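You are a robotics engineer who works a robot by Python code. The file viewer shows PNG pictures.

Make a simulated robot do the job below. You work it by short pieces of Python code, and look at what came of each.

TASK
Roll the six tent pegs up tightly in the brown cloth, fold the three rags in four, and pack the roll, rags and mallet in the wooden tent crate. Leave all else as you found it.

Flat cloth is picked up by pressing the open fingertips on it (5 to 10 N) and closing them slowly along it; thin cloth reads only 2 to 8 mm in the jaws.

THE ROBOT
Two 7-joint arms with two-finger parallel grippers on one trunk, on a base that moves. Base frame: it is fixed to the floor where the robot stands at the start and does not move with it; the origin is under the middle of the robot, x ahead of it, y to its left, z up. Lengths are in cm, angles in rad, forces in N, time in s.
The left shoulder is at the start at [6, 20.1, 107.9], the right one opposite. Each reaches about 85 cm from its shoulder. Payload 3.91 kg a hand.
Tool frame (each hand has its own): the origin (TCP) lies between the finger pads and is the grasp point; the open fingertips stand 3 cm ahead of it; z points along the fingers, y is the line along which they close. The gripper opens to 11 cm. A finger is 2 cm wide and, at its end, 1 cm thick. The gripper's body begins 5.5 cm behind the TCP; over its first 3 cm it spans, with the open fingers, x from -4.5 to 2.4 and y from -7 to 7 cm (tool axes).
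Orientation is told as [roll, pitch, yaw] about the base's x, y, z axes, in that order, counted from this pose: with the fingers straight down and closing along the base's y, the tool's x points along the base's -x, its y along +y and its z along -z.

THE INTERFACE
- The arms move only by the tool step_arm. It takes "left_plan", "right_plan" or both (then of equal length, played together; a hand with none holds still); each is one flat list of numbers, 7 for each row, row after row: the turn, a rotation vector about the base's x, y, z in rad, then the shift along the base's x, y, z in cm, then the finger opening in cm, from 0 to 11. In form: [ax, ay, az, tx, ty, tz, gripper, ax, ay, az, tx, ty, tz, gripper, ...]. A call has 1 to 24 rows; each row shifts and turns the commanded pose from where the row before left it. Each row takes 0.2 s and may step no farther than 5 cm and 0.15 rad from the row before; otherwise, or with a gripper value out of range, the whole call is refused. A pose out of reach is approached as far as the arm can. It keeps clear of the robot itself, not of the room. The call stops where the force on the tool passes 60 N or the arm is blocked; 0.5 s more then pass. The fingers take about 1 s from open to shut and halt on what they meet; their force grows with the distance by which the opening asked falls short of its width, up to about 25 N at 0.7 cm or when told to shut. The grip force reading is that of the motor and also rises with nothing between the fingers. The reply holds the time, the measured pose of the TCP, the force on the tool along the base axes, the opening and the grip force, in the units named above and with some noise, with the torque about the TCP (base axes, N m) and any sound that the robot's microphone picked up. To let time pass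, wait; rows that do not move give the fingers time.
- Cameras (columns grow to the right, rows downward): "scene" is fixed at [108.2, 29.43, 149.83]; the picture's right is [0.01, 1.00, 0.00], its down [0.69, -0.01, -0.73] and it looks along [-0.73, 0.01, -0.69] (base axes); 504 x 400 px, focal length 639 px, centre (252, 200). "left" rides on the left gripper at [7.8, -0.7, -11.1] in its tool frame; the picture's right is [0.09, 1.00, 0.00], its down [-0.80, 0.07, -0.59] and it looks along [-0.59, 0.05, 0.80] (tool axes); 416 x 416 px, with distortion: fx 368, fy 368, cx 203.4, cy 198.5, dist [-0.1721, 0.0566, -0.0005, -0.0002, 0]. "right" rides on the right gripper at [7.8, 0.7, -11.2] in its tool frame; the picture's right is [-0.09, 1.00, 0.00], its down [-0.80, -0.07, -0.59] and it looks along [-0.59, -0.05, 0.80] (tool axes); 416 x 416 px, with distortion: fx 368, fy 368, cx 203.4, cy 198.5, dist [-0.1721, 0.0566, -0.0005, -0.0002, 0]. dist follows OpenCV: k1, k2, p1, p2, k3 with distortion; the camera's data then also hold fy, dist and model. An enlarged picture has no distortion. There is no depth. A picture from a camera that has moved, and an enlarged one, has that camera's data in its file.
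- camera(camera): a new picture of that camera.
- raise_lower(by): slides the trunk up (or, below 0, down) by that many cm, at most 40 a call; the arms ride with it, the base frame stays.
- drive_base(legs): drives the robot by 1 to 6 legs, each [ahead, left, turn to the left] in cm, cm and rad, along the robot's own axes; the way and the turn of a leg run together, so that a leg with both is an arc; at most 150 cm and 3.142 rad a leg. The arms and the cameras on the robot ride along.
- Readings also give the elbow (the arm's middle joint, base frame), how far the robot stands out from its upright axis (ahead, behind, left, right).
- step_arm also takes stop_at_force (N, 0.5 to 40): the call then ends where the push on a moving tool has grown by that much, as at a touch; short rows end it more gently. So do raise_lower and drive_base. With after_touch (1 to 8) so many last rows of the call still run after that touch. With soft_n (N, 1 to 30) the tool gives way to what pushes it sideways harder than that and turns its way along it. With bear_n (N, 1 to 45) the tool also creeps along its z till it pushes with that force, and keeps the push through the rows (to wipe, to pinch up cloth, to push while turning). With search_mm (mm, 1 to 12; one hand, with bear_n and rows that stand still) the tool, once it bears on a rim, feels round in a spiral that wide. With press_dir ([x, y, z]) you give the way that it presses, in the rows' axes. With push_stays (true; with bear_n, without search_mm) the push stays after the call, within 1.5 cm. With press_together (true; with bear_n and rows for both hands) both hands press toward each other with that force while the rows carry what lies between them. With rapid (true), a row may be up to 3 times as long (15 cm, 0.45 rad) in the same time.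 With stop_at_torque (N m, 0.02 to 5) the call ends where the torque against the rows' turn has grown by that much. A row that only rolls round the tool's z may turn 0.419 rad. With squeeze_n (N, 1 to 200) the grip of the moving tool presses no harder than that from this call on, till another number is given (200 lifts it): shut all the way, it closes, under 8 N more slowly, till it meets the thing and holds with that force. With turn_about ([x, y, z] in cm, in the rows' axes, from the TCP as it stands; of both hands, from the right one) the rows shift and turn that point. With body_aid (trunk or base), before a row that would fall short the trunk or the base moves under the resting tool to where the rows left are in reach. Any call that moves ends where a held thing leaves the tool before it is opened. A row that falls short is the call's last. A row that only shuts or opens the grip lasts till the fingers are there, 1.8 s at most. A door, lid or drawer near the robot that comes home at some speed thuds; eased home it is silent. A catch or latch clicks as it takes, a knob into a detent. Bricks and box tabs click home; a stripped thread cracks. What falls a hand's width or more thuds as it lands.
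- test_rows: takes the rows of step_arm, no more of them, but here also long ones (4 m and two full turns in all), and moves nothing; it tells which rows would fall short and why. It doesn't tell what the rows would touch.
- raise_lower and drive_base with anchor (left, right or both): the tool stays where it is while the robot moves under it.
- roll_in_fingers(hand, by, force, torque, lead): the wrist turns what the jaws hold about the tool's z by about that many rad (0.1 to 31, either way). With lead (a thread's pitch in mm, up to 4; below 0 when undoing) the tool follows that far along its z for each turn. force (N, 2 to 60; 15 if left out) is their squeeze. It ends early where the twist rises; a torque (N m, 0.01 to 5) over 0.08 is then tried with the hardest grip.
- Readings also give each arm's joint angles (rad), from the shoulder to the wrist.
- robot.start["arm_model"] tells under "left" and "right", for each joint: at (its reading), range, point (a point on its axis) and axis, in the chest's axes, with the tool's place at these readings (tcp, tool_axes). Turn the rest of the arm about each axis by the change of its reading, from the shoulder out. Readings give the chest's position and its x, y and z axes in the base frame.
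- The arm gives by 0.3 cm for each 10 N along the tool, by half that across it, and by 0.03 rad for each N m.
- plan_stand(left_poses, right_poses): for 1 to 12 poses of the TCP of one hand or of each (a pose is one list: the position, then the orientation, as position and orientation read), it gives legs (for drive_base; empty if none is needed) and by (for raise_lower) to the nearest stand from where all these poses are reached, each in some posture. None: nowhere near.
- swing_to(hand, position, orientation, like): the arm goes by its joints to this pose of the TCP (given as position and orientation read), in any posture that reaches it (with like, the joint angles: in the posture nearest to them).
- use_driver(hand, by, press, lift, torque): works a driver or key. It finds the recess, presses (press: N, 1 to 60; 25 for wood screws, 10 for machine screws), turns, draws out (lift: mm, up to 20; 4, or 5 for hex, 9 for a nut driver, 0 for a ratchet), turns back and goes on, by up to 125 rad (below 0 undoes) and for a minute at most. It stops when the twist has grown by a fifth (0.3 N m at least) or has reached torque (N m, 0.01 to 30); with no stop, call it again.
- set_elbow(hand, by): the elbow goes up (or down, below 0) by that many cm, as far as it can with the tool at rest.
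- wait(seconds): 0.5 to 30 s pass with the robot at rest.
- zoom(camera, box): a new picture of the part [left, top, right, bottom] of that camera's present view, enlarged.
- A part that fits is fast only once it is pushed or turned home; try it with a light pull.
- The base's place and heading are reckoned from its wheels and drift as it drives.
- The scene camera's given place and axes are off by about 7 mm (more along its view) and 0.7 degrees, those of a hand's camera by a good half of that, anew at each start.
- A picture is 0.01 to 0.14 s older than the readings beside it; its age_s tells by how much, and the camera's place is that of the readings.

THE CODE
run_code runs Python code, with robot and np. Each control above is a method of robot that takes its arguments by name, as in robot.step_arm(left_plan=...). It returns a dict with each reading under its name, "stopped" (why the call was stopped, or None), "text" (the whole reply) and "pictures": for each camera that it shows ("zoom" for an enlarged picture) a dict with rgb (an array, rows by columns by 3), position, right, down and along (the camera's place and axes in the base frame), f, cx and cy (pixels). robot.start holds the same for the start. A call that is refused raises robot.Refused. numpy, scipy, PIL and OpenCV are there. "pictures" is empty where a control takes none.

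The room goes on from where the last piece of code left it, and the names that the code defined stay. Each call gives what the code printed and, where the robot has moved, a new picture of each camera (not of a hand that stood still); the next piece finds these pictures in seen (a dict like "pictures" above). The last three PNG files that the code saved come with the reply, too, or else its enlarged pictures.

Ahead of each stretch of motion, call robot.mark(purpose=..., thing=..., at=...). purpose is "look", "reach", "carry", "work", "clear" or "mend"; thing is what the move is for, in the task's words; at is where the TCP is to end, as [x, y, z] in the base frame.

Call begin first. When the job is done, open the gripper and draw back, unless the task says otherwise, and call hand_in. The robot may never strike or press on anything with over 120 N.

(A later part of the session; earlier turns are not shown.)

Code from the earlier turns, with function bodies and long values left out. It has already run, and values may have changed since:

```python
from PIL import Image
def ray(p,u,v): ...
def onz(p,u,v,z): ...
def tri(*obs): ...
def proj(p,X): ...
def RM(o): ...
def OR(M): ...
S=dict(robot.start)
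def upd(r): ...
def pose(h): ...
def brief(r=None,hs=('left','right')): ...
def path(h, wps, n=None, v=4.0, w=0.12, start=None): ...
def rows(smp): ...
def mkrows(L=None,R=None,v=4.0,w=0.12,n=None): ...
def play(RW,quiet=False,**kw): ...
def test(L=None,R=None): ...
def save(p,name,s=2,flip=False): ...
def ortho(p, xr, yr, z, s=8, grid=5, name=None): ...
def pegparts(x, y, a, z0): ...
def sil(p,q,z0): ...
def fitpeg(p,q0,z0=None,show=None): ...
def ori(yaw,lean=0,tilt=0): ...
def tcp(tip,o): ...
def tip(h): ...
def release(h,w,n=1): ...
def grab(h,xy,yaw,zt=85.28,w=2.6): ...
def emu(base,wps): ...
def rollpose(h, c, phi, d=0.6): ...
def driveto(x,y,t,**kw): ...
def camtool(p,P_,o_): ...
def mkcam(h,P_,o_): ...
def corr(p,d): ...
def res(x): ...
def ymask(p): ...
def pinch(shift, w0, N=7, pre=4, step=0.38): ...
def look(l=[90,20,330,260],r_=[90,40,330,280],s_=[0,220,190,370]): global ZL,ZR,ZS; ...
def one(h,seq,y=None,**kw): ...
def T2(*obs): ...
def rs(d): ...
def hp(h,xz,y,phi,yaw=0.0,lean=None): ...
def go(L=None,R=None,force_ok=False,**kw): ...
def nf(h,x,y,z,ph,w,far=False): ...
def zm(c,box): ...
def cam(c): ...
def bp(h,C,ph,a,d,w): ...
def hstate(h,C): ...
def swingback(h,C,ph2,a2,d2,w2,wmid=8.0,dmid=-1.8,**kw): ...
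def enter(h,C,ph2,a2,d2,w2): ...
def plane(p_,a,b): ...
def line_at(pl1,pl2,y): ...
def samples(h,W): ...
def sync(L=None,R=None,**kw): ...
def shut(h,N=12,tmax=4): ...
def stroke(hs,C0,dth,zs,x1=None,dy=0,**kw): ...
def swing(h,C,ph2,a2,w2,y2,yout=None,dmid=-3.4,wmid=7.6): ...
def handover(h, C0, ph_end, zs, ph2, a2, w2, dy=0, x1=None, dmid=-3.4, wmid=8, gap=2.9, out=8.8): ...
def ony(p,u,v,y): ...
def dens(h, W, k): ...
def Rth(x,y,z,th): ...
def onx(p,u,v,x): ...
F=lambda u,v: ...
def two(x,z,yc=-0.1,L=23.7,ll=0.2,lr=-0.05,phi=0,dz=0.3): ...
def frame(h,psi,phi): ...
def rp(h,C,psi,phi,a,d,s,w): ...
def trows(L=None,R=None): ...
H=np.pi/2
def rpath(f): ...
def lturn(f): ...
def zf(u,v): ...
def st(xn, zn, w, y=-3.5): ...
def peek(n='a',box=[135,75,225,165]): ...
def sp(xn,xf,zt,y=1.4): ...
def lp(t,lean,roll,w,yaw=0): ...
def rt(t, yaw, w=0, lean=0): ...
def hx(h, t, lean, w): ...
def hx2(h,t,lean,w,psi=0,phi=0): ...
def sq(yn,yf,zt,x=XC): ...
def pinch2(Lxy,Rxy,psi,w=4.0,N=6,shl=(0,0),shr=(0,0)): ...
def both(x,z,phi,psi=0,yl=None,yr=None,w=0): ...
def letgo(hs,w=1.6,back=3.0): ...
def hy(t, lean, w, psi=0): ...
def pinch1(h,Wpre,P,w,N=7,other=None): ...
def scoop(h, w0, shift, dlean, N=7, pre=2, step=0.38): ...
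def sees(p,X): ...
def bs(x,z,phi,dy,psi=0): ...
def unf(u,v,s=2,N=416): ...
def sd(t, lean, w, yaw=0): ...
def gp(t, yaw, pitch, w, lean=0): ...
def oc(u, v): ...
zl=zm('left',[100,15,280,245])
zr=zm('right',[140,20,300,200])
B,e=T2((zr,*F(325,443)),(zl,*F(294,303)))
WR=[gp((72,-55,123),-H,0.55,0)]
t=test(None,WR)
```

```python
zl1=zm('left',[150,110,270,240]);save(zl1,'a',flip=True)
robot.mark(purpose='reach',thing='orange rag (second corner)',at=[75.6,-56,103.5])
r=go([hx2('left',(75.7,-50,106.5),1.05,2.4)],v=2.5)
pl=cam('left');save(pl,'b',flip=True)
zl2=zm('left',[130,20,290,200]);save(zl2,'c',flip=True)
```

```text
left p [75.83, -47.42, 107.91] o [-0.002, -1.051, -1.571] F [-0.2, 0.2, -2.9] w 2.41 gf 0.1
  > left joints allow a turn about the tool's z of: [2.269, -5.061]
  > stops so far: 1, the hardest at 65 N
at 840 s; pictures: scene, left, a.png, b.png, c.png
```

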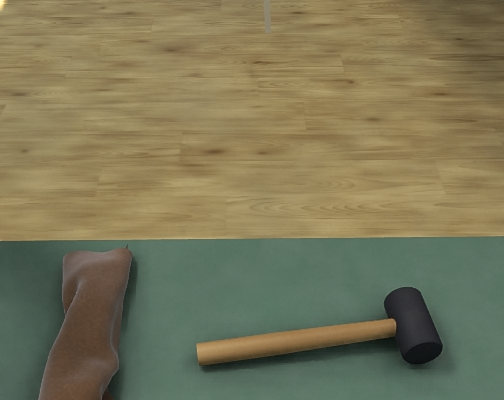

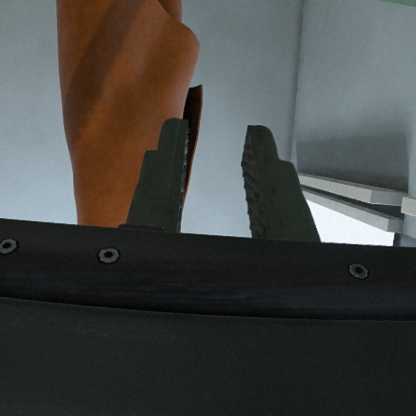

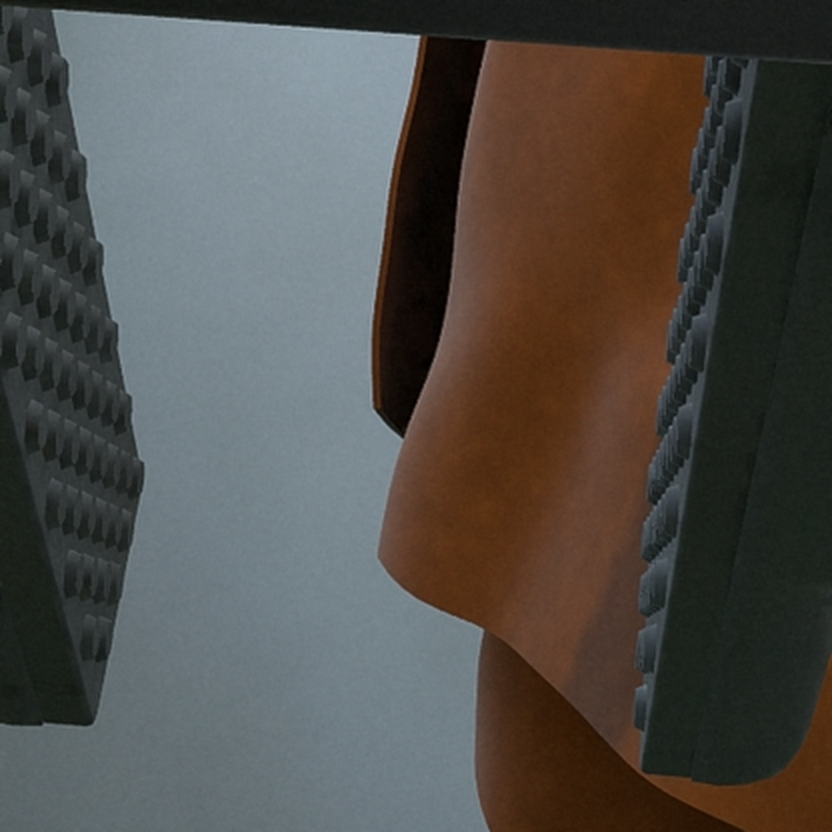

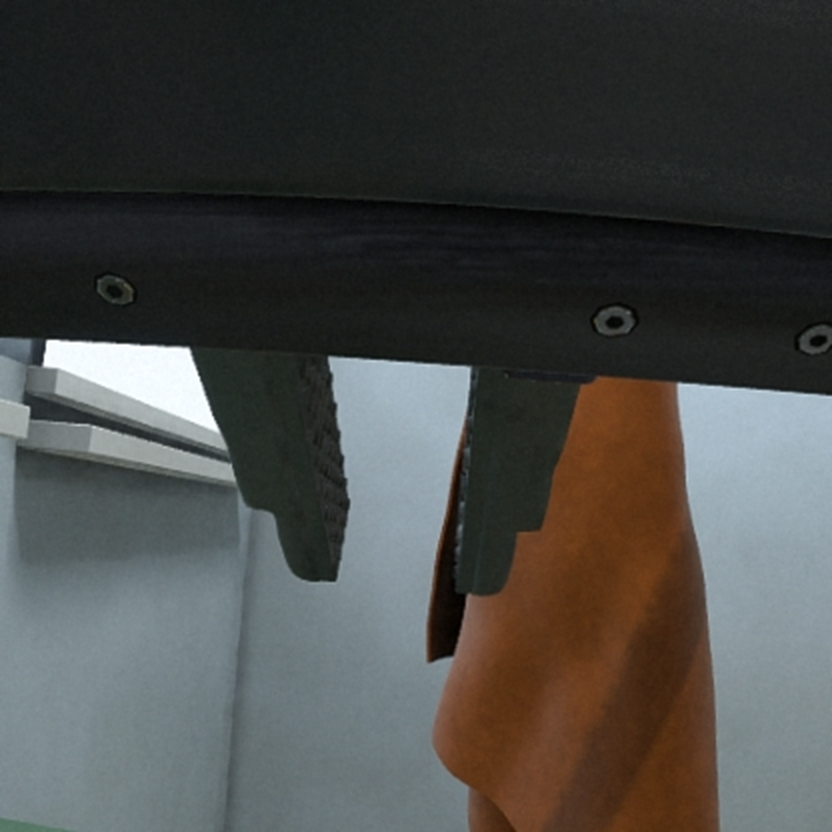

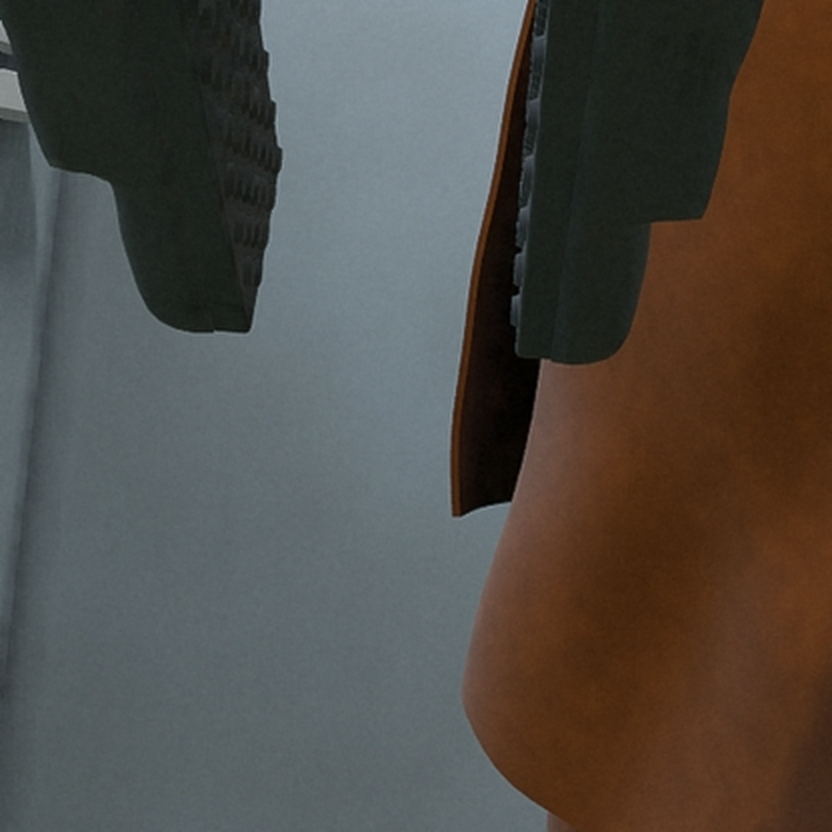

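```python
B,e=T2((zl1,*F(377,408)),(zl2,*F(456,516)));print('B',B,e)
Bu,e=T2((zl1,*F(378,555)),(zl2,*F(463,700)));print('bulge',Bu,e)
for uv in ((456,440),(463,360),(478,260),(497,140)): print('edge',ony(zl2,*zf(*uv),B[1]))
for uv in ((513,500),(530,430),(541,365)): print('body',ony(zl2,*zf(*uv),Bu[1]))
for uv in ((440,350),(455,250),(470,130)): print('body1',ony(zl1,*zf(*uv),Bu[1]))
print('pad',ony(zl2,*zf(515,350),-49.5),tip('left'))
```

```text
B [ 75.033 -57.841 102.479] [0.03, 0.03]
bulge [ 74.74  -56.662 100.293] [0.01, 0.01]
edge [ 75.15  -57.841 103.539]
edge [ 75.142 -57.841 104.684]
edge [ 75.039 -57.841 106.142]
edge [ 74.9   -57.841 107.919]
body [ 74.284 -56.662 102.975]
body [ 74.124 -56.662 103.932]
body [ 74.039 -56.662 104.822]
body1 [ 74.062 -56.662 103.34 ]
body1 [ 73.958 -56.662 104.83 ]
body1 [ 73.875 -56.662 106.634]
pad [ 74.519 -49.5   105.622] [ 75.823 -50.024 106.42 ]
at 840 s; pictures: none, as the robot has not moved
```

```python
r=go([hx2('left',(76.05,-56.3,106.3),1.05,2.4),hx2('left',(76.05,-59.7,105.0),1.05,2.4)],v=1.2,quiet=True)
z1=zm('left',[130,20,290,200]);save(z1,'a',flip=True)
print(tip('left'))
```

```text
[ 75.993 -59.734 105.   ]
at 842 s; pictures: scene, left, a.png
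```

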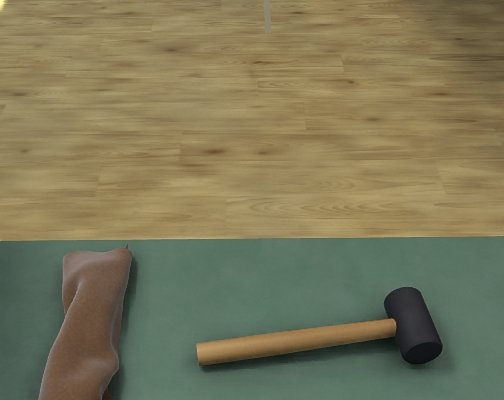

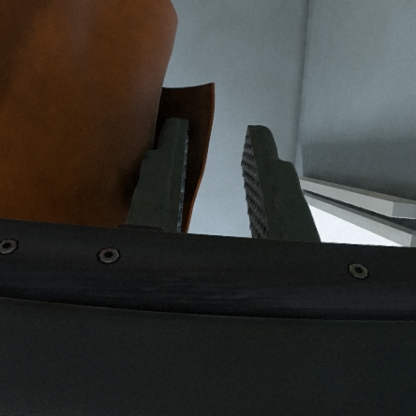

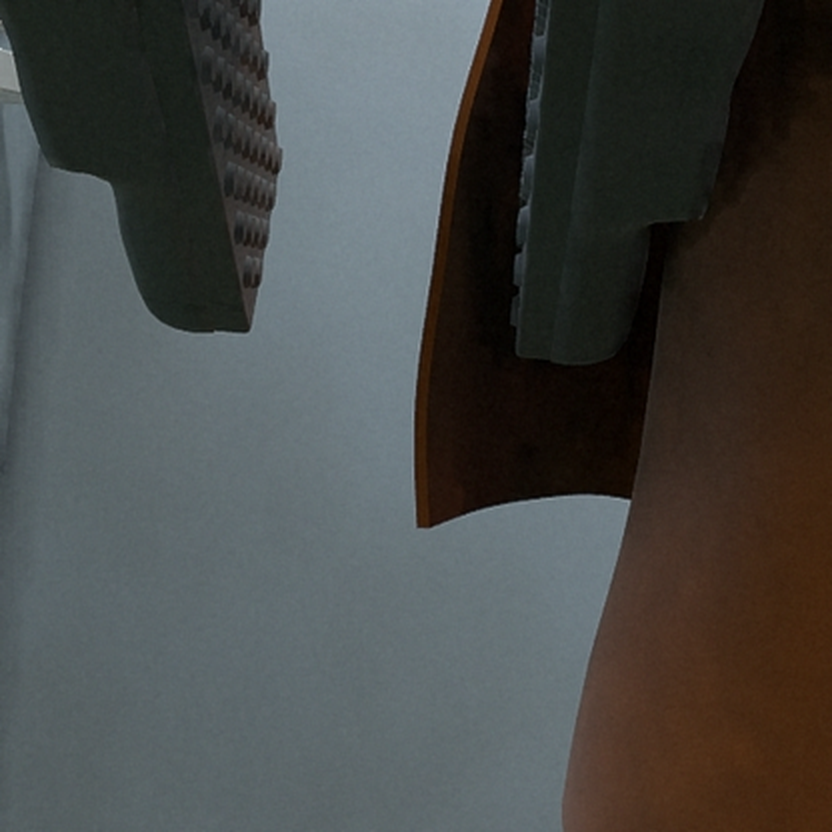

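```python
print(ony(z1,*zf(423,527),-57.85))
r=go([hx2('left',(75.65,-59.6,102.8),1.05,1.6)],v=0.8,quiet=True)
shut('left',20)
z1=zm('left',[130,20,290,200]);save(z1,'a',flip=True)
print(tip('left'),tip('right'),np.linalg.norm(tip('left')-tip('right')))
```

```text
[ 75.387 -57.85  102.774]
left p [75.68, -56.98, 104.37] o [0.007, -1.044, -1.578] F [-0.3, 0.5, -3.1] w 0.2 gf 21.3
  > left joints allow a turn about the tool's z of: [2.269, -5.061]
  > stops so far: 1, the hardest at 65 N
[ 75.682 -59.573 102.862] [ 72.006 -54.986 122.997] 20.976132656575246
at 845 s; pictures: scene, left, a.png
```

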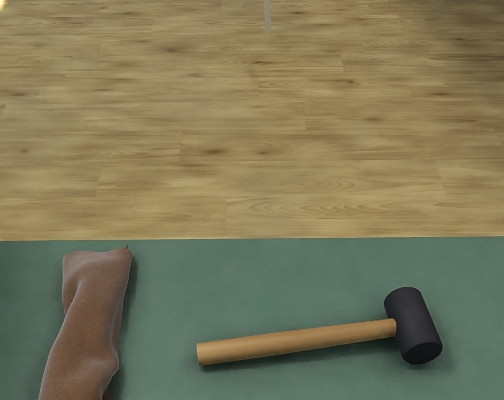

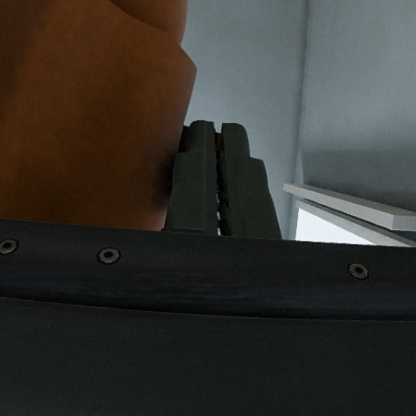

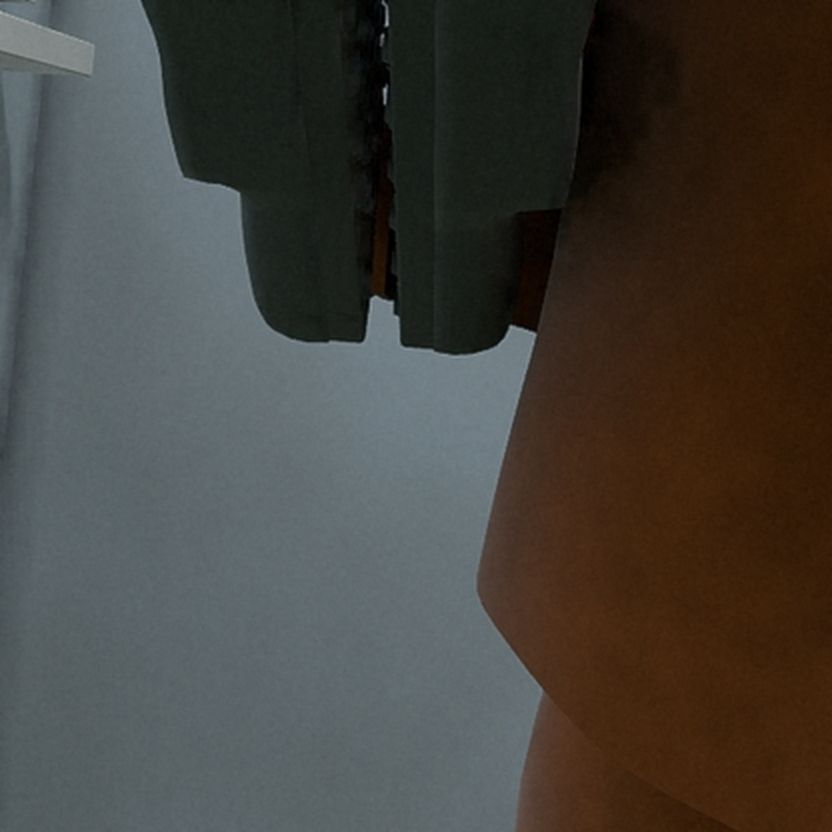

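```python
WL=[hx2('left',(76,-54,104.5),1.0,0),hx2('left',(74.5,-52,108.5),0.8,0),hx2('left',(72,-54,112.5),0.6,0),hx2('left',(69.5,-57.5,114),0.4,0)]
WR=[gp((72,-59.5,123.5),-H/2,0.55,0),gp((71.5,-66.5,122.3),0,0.55,0),gp((70.5,-73.8,118.5),H/2,0.55,0),gp((69.5,-79.7,114),H,0.55,0)]
RW={'left':dens('left',WL,6),'right':dens('right',WR,6)}
t=robot.test_rows(**{x+'_plan':[float(v) for row in rw for v in row] for x,rw in RW.items()})['text'];print(t)
if 'every row is in reach' in t:
    robot.mark(purpose='work',thing='orange rag (spread it)',at=[float(a) for a in WR[-1][0]])
    r=play(RW)
    pl=cam('left');save(pl,'a',flip=True);pr=cam('right');save(pr,'b',flip=True)
    print(np.linalg.norm(tip('left')-tip('right')))
```

```text
every row is in reach
left p [69.36, -56.62, 116.7] o [0.002, -0.401, -1.567] F [-0.3, -3.2, -1.4] w 0.2 gf 20.9
right p [69.5, -81.32, 116.51] o [0.003, -0.55, 1.564] F [-0.5, 4.5, 0.9] w 0.2 gf 24.8
  > left joints allow a turn about the tool's z of: [2.618, -4.363]
  > right joints allow a turn about the tool's z of: [5.411, -1.222]
  > stops so far: 1, the hardest at 65 N
21.961333077846316
at 852 s; pictures: scene, right, left, a.png, b.png
```

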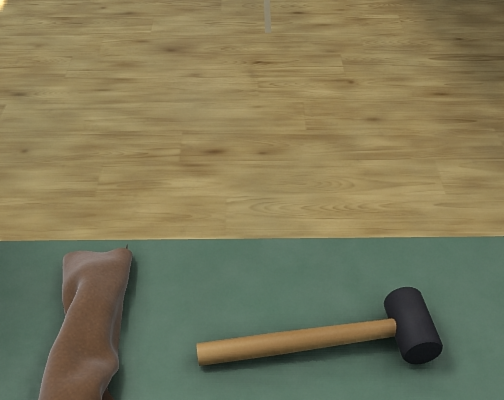

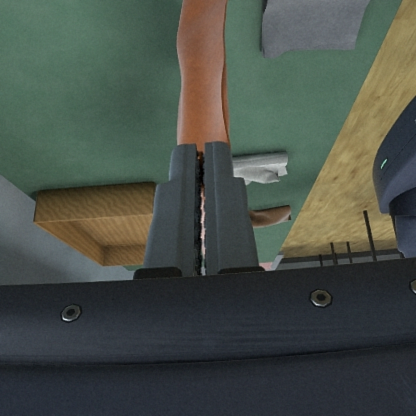

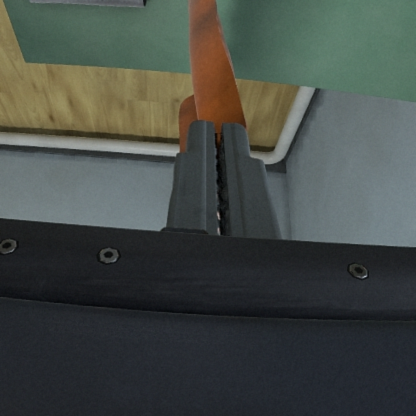

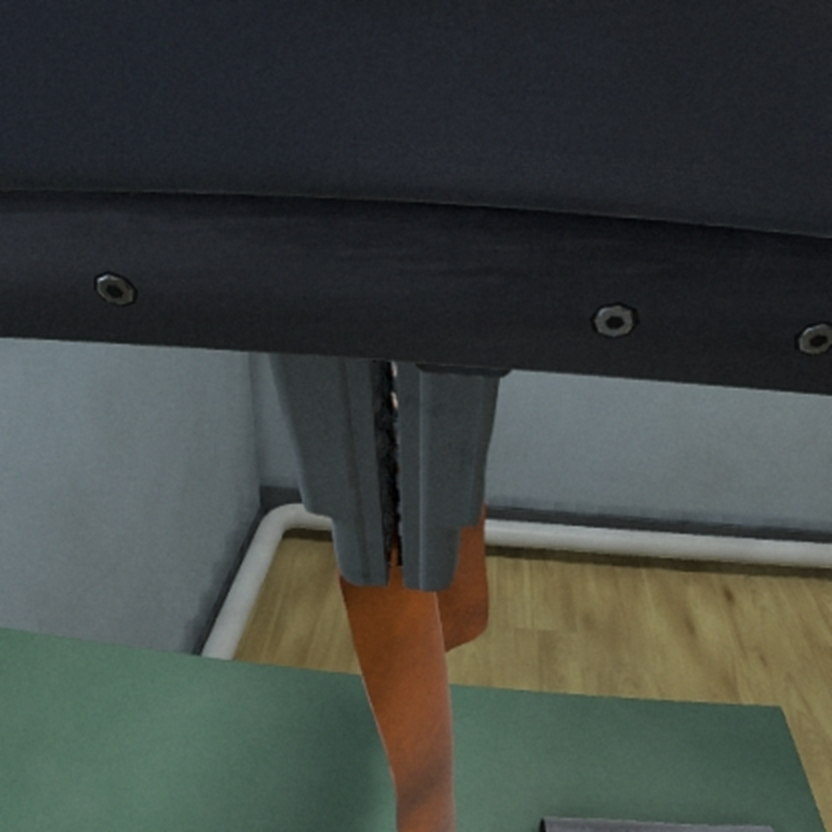

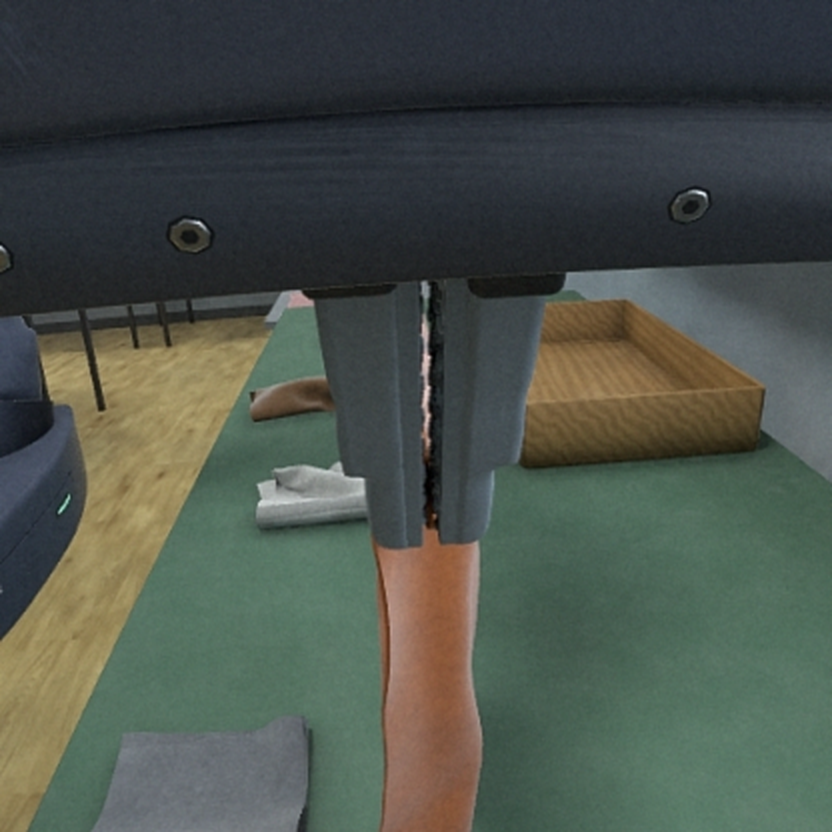

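```python
def tw(x,z,phi=0,ll=0.0,lr=0.0,yc=-68.7,L=21.4,dx=0):
    return hx2('left',(x+dx,yc+L/2,z),ll,0,0,phi),hx2('right',(x-dx,yc-L/2,z),-lr,0,0,phi)
s=tw(66.8,112.5,0,0.0,0.0)
t=test([s[0]],[s[1]])
if 'every row is in reach' in t['text']:
    r=go([s[0]],[s[1]],v=1.5,w=0.08)
    pl=cam('left');save(pl,'a',flip=True);pr=cam('right');save(pr,'b',flip=True)
```

```text
every row is in reach
left p [66.85, -57.74, 115.53] o [0.002, 0.0, -1.573] F [0.1, 0.4, 0.3] w 0.2 gf 20.9
right p [66.77, -79.36, 115.59] o [-0.002, 0.002, 1.579] F [-0.3, 0.3, -0.3] w 0.2 gf 25.2
  > left joints allow a turn about the tool's z of: [2.618, -4.014]
  > right joints allow a turn about the tool's z of: [4.887, -1.396]
  > stops so far: 1, the hardest at 65 N
at 857 s; pictures: scene, right, left, a.png, b.png
```

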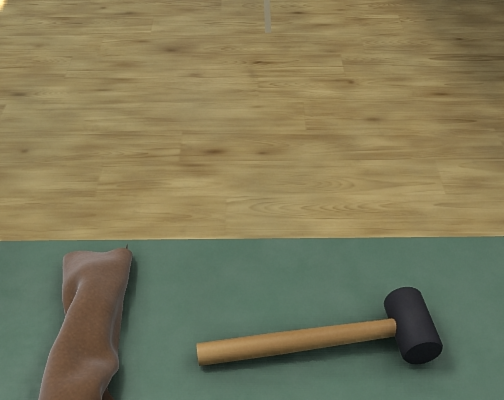

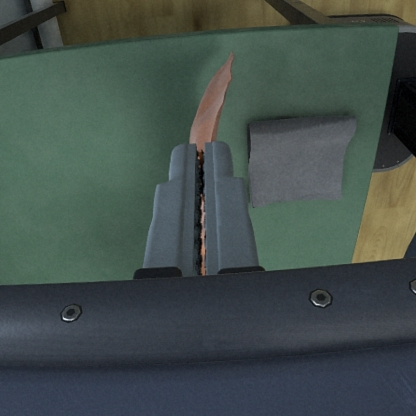

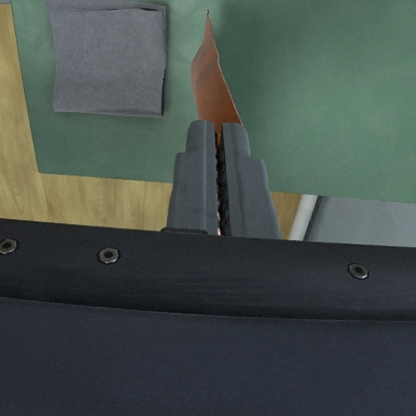

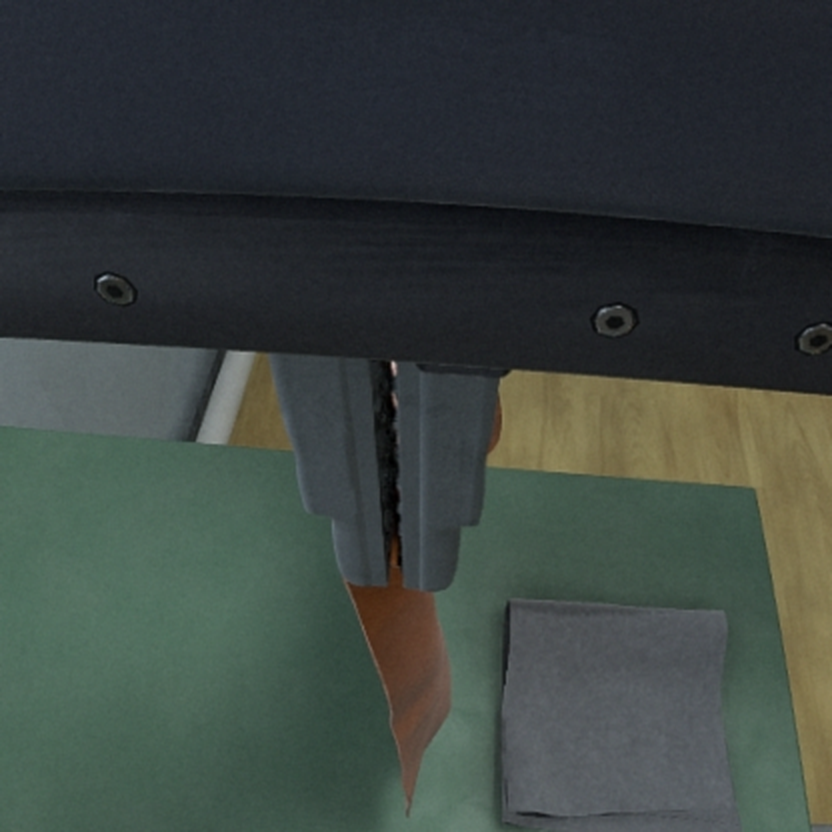

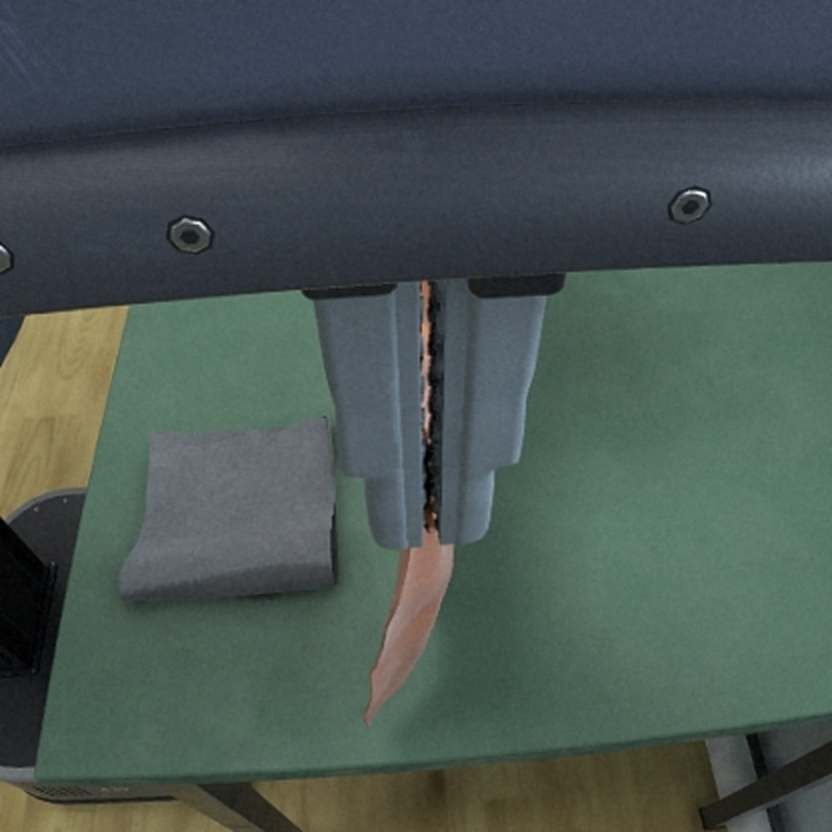

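```python
for z in (86.5,88,89.5,91):
    print(z,onz(pl,*unf(408,817),z).round(1),onz(pr,*unf(368,726),z).round(1))
z1=zm('left',[130,0,290,260]);save(z1,'a',flip=True)
z2=zm('right',[150,30,290,200]);save(z2,'b',flip=True)
```

```text
86.5 [ 66.7 -55.8  86.5] [ 63.9 -77.2  86.5]
88 [ 66.6 -55.6  88. ] [ 64.  -77.6  88. ]
89.5 [ 66.6 -55.4  89.5] [ 64.1 -77.9  89.5]
91 [ 66.6 -55.1  91. ] [ 64.2 -78.3  91. ]
at 858 s; pictures: a.png, b.png
```

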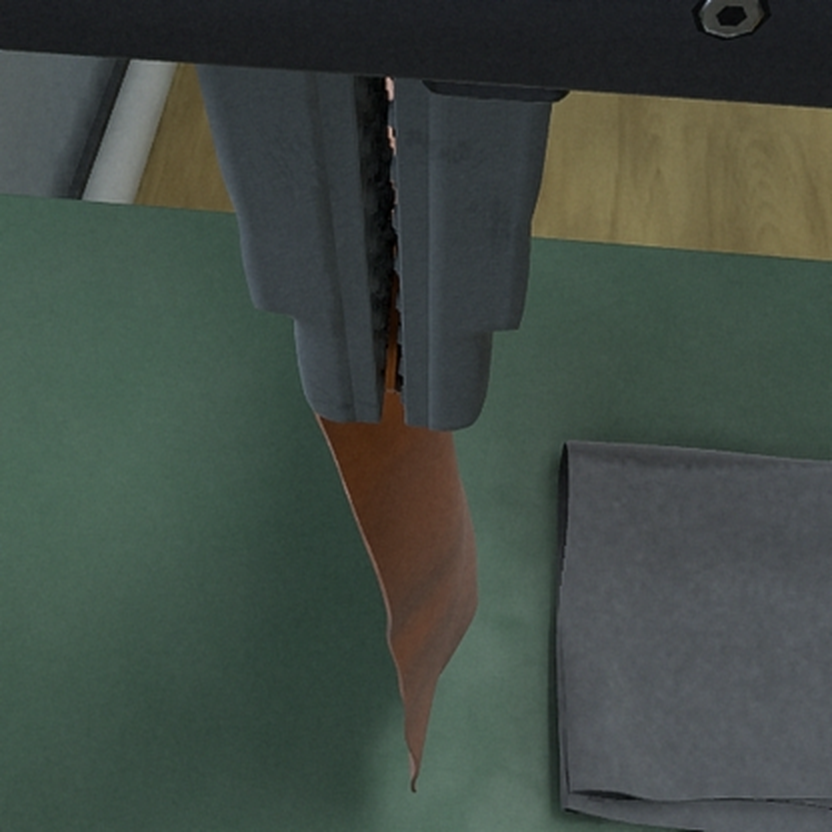

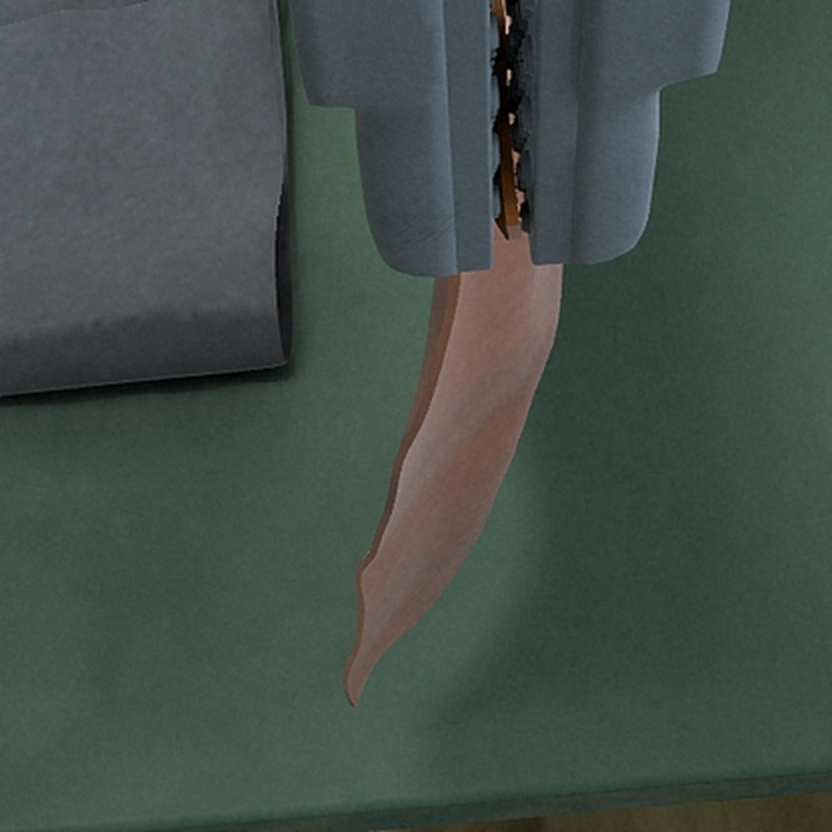

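```python
seq=[tw(67.3,109.6,0,0.05,0,-67.5),tw(70,107.6,0,0.1,0,-67.2),tw(74.5,102.8,0,0.2,0,-67.2),tw(79.5,96.6,-0.08,0.3,0,-67.2),tw(84.2,91.2,-0.17,0.38,0.05,-67.2),tw(88,87.6,-0.24,0.42,0.1,-67.2),tw(89.4,86.4,-0.26,0.42,0.1,-67.2)]
t=test([s[0] for s in seq],[s[1] for s in seq])
if 'every row is in reach' in t['text']:
    robot.mark(purpose='work',thing='orange rag (lay it flat)',at=[float(a) for a in seq[-1][1][0]])
    r=go([s[0] for s in seq[:4]],[s[1] for s in seq[:4]],v=2.0,quiet=True)
    pl=cam('left');pr=cam('right');ortho(pr,(58,92),(-84,-48),85.15,s=20,grid=2,name='a')
    r=go([s[0] for s in seq[4:]],[s[1] for s in seq[4:]],v=1.8)
    pl=cam('left');save(pl,'b',flip=True);pr=cam('right');save(pr,'c',flip=True)
```

```text
every row is in reach
left p [88.78, -55.29, 89.04] o [0.281, -0.407, -1.682] F [0.7, 0.3, -1.2] w 0.2 gf 20.3
right p [88.63, -78.12, 89.26] o [-0.258, -0.096, 1.595] F [0.0, 0.2, 0.3] w 0.2 gf 25.1
  > left joints allow a turn about the tool's z of: [1.92, -4.538]
  > right joints allow a turn about the tool's z of: [5.236, -1.396]
  > stops so far: 1, the hardest at 65 N
at 864 s; pictures: scene, right, left, a.png, b.png, c.png
```

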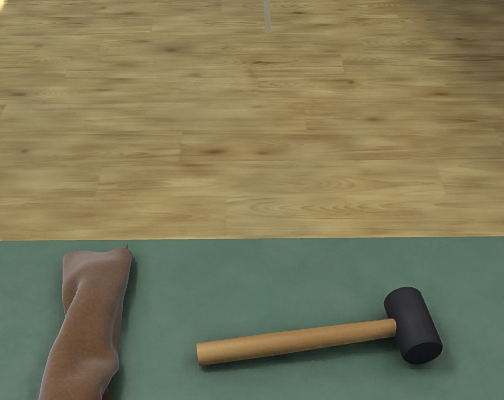

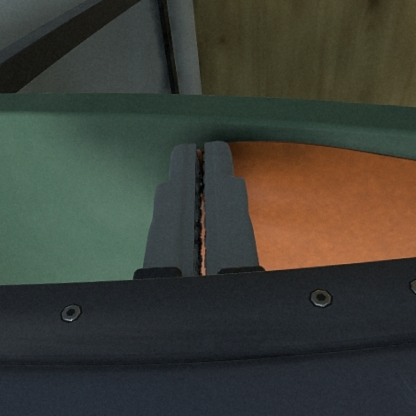

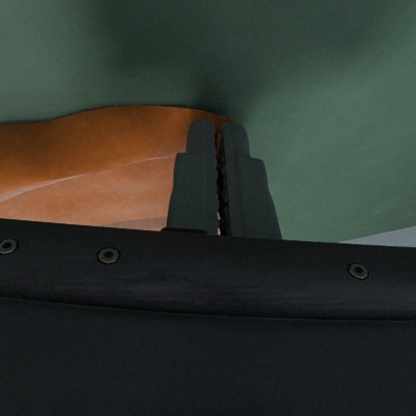

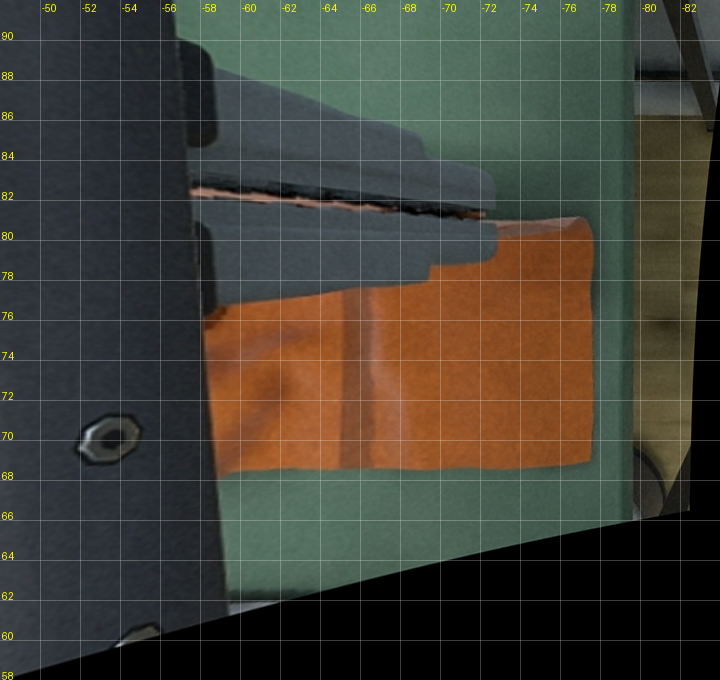

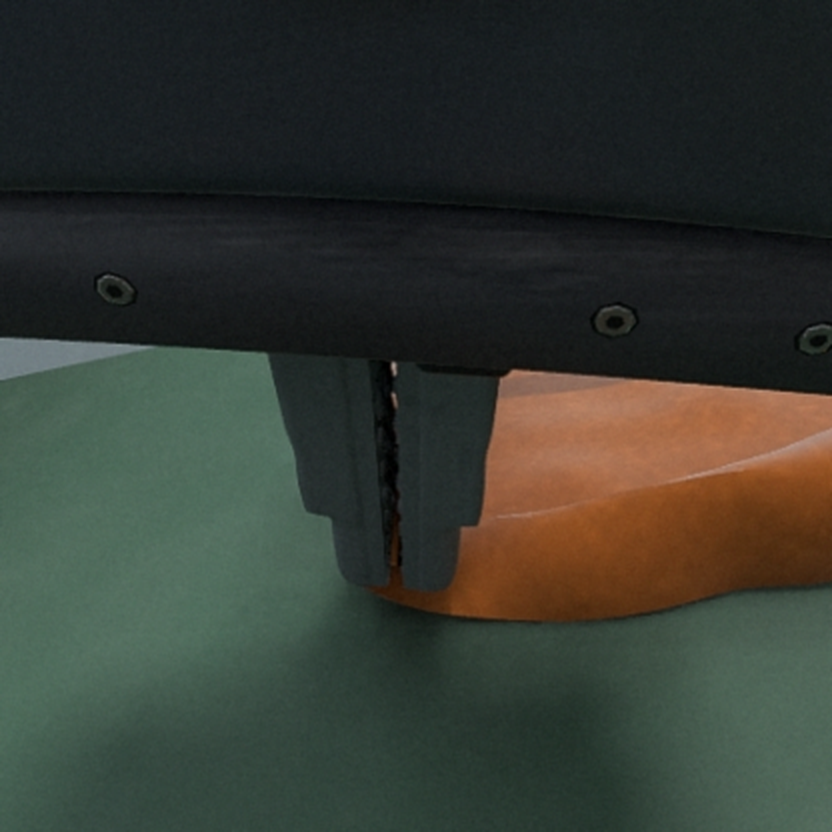

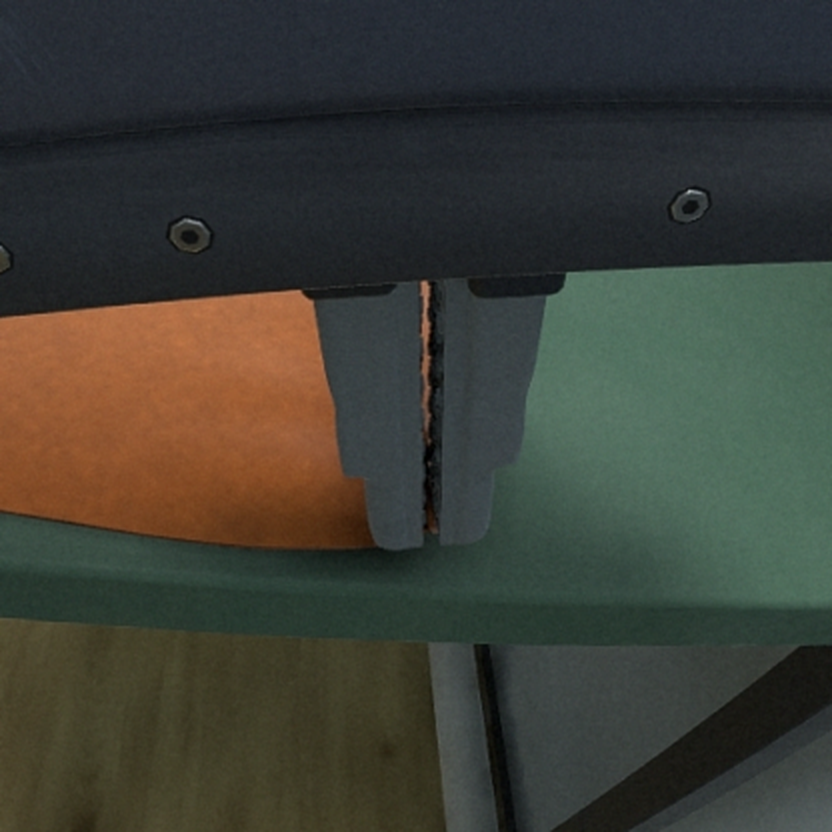

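```python
robot.mark(purpose='clear',thing='orange rag',at=[86,-77,93])
letgo(('left','right'),w=2.6,back=3.5)
robot.mark(purpose='reach',thing='orange rag',at=[80,-76.3,88.2])
WL=[hx2('left',(86,-54.5,93),0.3,4,0,-0.15),hx2('left',(80.5,-54.8,95.5),0.1,4)]
WR=[hx2('right',(86,-77,93),0,4,0,-0.15),hx2('right',(80.5,-76.3,95.5),0,4)]
r=go(WL,WR,v=3)
pl2=cam('left');pr2=cam('right')
a=ortho(pl2,(62,98),(-70,-48),85.15,s=20,grid=2);b=ortho(pr2,(62,98),(-82,-60),85.15,s=20,grid=2)
im=Image.new('RGB',(a.size[0]*2,a.size[1]));im.paste(a,(0,0));im.paste(b,(a.size[0],0));im.save('c.png')
save(pl2,'a',flip=True);save(pr2,'b',flip=True)
```

```text
left p [80.52, -54.57, 98.55] o [0.003, -0.093, -1.574] F [0.3, 0.5, 0.1] w 4.0 gf 0.0
right p [80.53, -76.32, 98.46] o [-0.005, -0.002, 1.574] F [0.0, 0.2, 0.1] w 4.0 gf 0.1
  > left joints allow a turn about the tool's z of: [2.269, -4.189]
  > right joints allow a turn about the tool's z of: [5.236, -1.571]
  > stops so far: 1, the hardest at 65 N
at 867 s; pictures: scene, right, left, c.png, a.png, b.png
```

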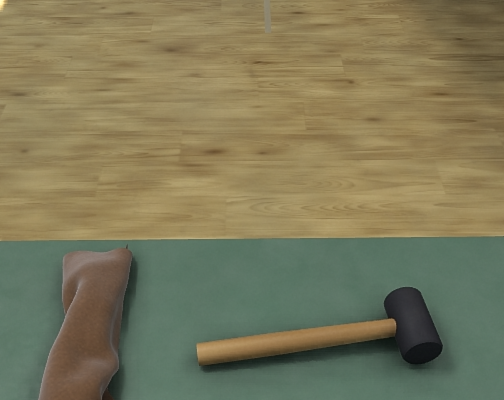

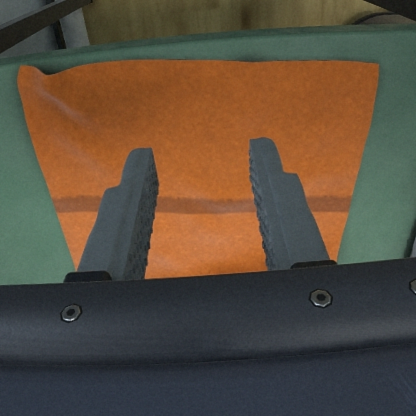

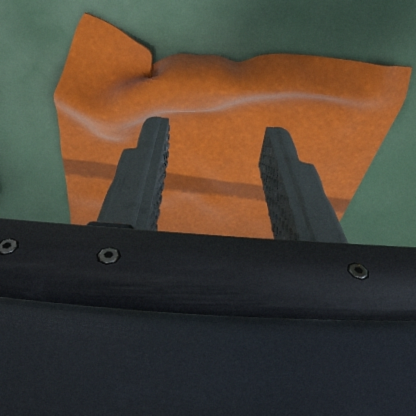

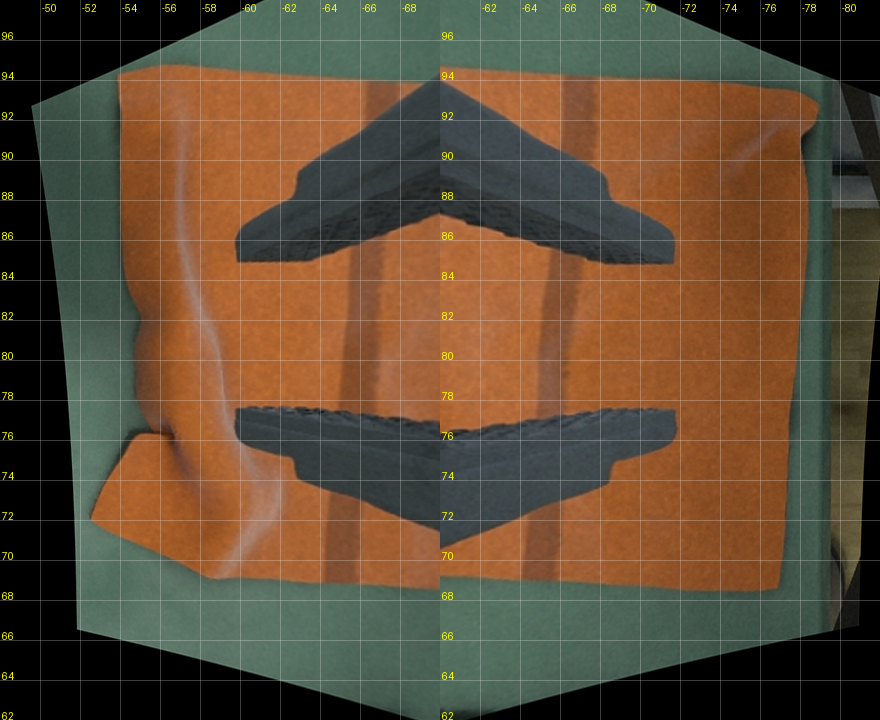

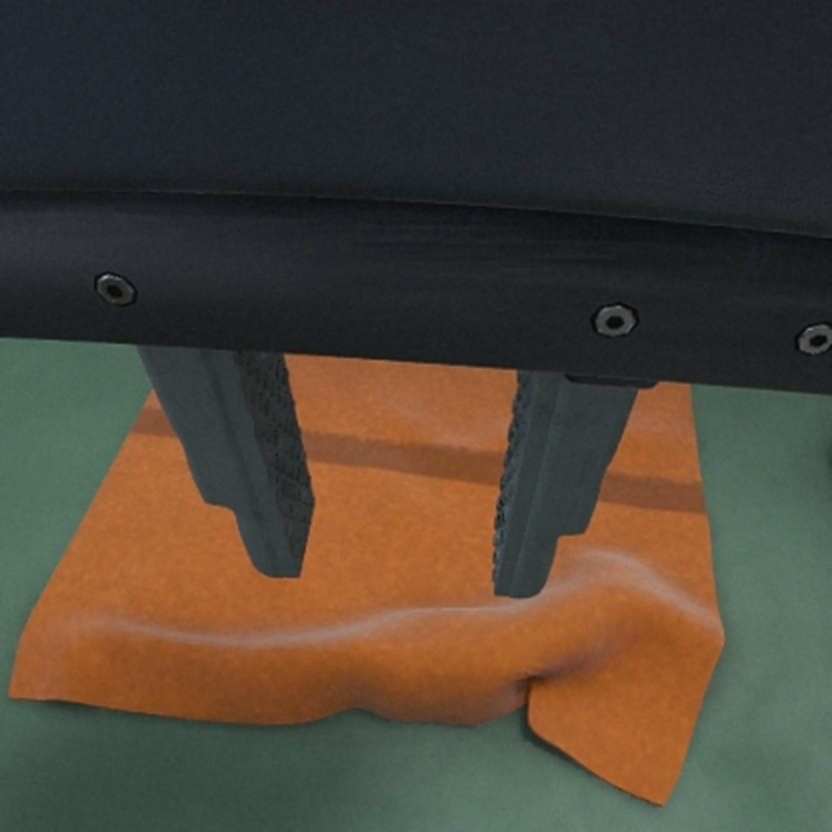

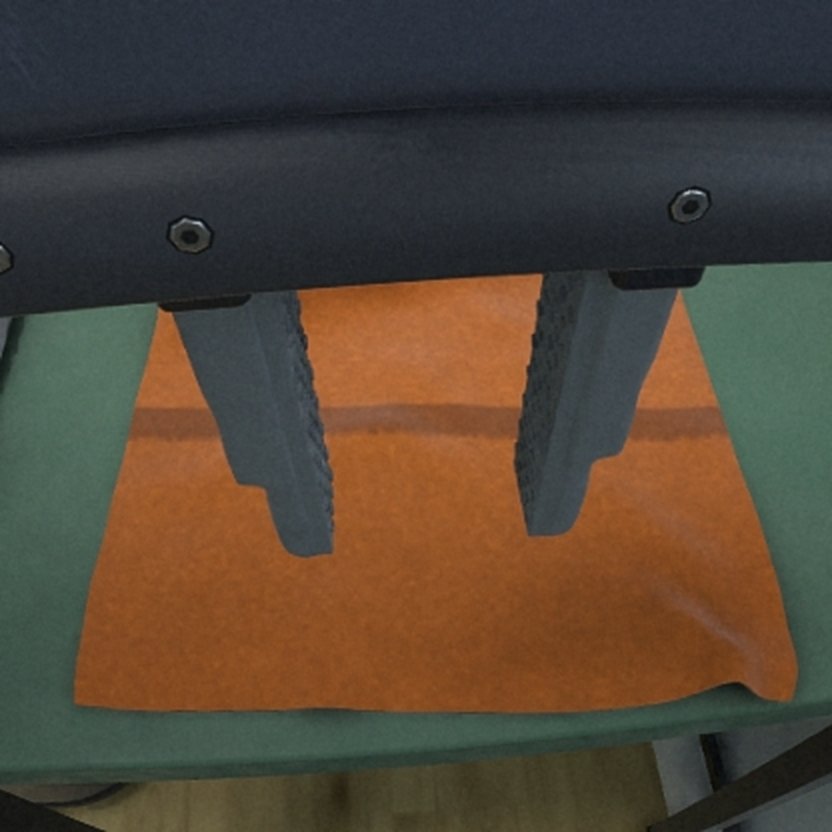

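```python
yL,yR=-55.9,-76.7
def bo(x,z,phi,dy,psi=0,sp=0): return both(x,z,phi,psi,yL+dy+sp,yR+dy)
up=[bo(81.6,88,0,0,-0.04,0.3),bo(80.3,94,0,-1.5,-0.02,0.7),bo(78.3,98.3,-0.05,-4,0,0.9)]
down=[bo(77.3,96.4,-0.12,-4,0,0.9),bo(75,94.9,-0.25,-4,0,0.9),bo(72.4,92,-0.42,-4,0,0.9),bo(69.9,89.2,-0.6,-4,0,0.9),bo(67.9,87.3,-0.72,-4,0,0.9),bo(67.1,86.6,-0.75,-4,0,0.9)]
t=test([hx2('left',(82.1,yL,85.2),0,4,-0.045)],[hx2('right',(81.15,yR,85.2),0,4,-0.045)])
t2=test([s[0] for s in up+down],[s[1] for s in up+down])
```

```text
every row is in reach
every row is in reach
at 867 s; pictures: scene
```

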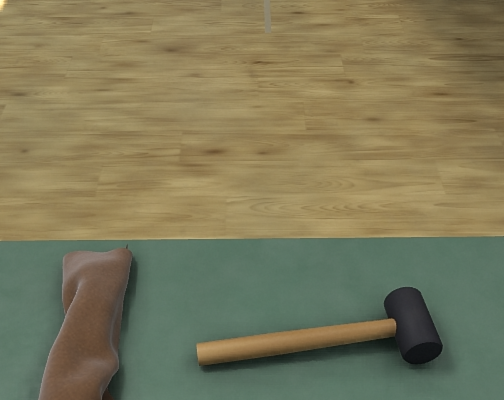

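```python
r=pinch2((82.1,yL),(81.15,yR),-0.045)
if min(S['left_gripper_width'],S['right_gripper_width'])>0.12:
    robot.mark(purpose='work',thing='orange rag (first fold)',at=[float(x) for x in down[-1][1][0]])
    r=go([s[0] for s in up],[s[1] for s in up],v=2.0)
pl=cam('left');pr=cam('right');save(pl,'a',flip=True);save(pr,'b',flip=True)
```

```text
left p [82.01, -55.84, 88.15] o [0.005, 0.01, -1.616] F [0.2, 0.6, 5.4] w 0.23 gf 24.9
right p [81.2, -76.63, 88.14] o [-0.002, 0.002, 1.527] F [-0.4, 0.2, 6.2] w 0.23 gf 25.0
  > left joints allow a turn about the tool's z of: [2.094, -4.014]
  > right joints allow a turn about the tool's z of: [5.236, -1.745]
  > stops so far: 1, the hardest at 65 N
left p [78.15, -58.97, 100.97] o [0.042, -0.005, -1.572] F [0.4, -1.1, -0.4] w 0.23 gf 25.5
right p [78.17, -80.68, 101.03] o [-0.04, -0.005, 1.571] F [0.0, 1.8, 0.0] w 0.23 gf 24.0
  > left joints allow a turn about the tool's z of: [2.269, -4.014]
  > right joints allow a turn about the tool's z of: [5.411, -1.571]
  > stops so far: 1, the hardest at 65 N
at 877 s; pictures: scene, right, left, a.png, b.png
```

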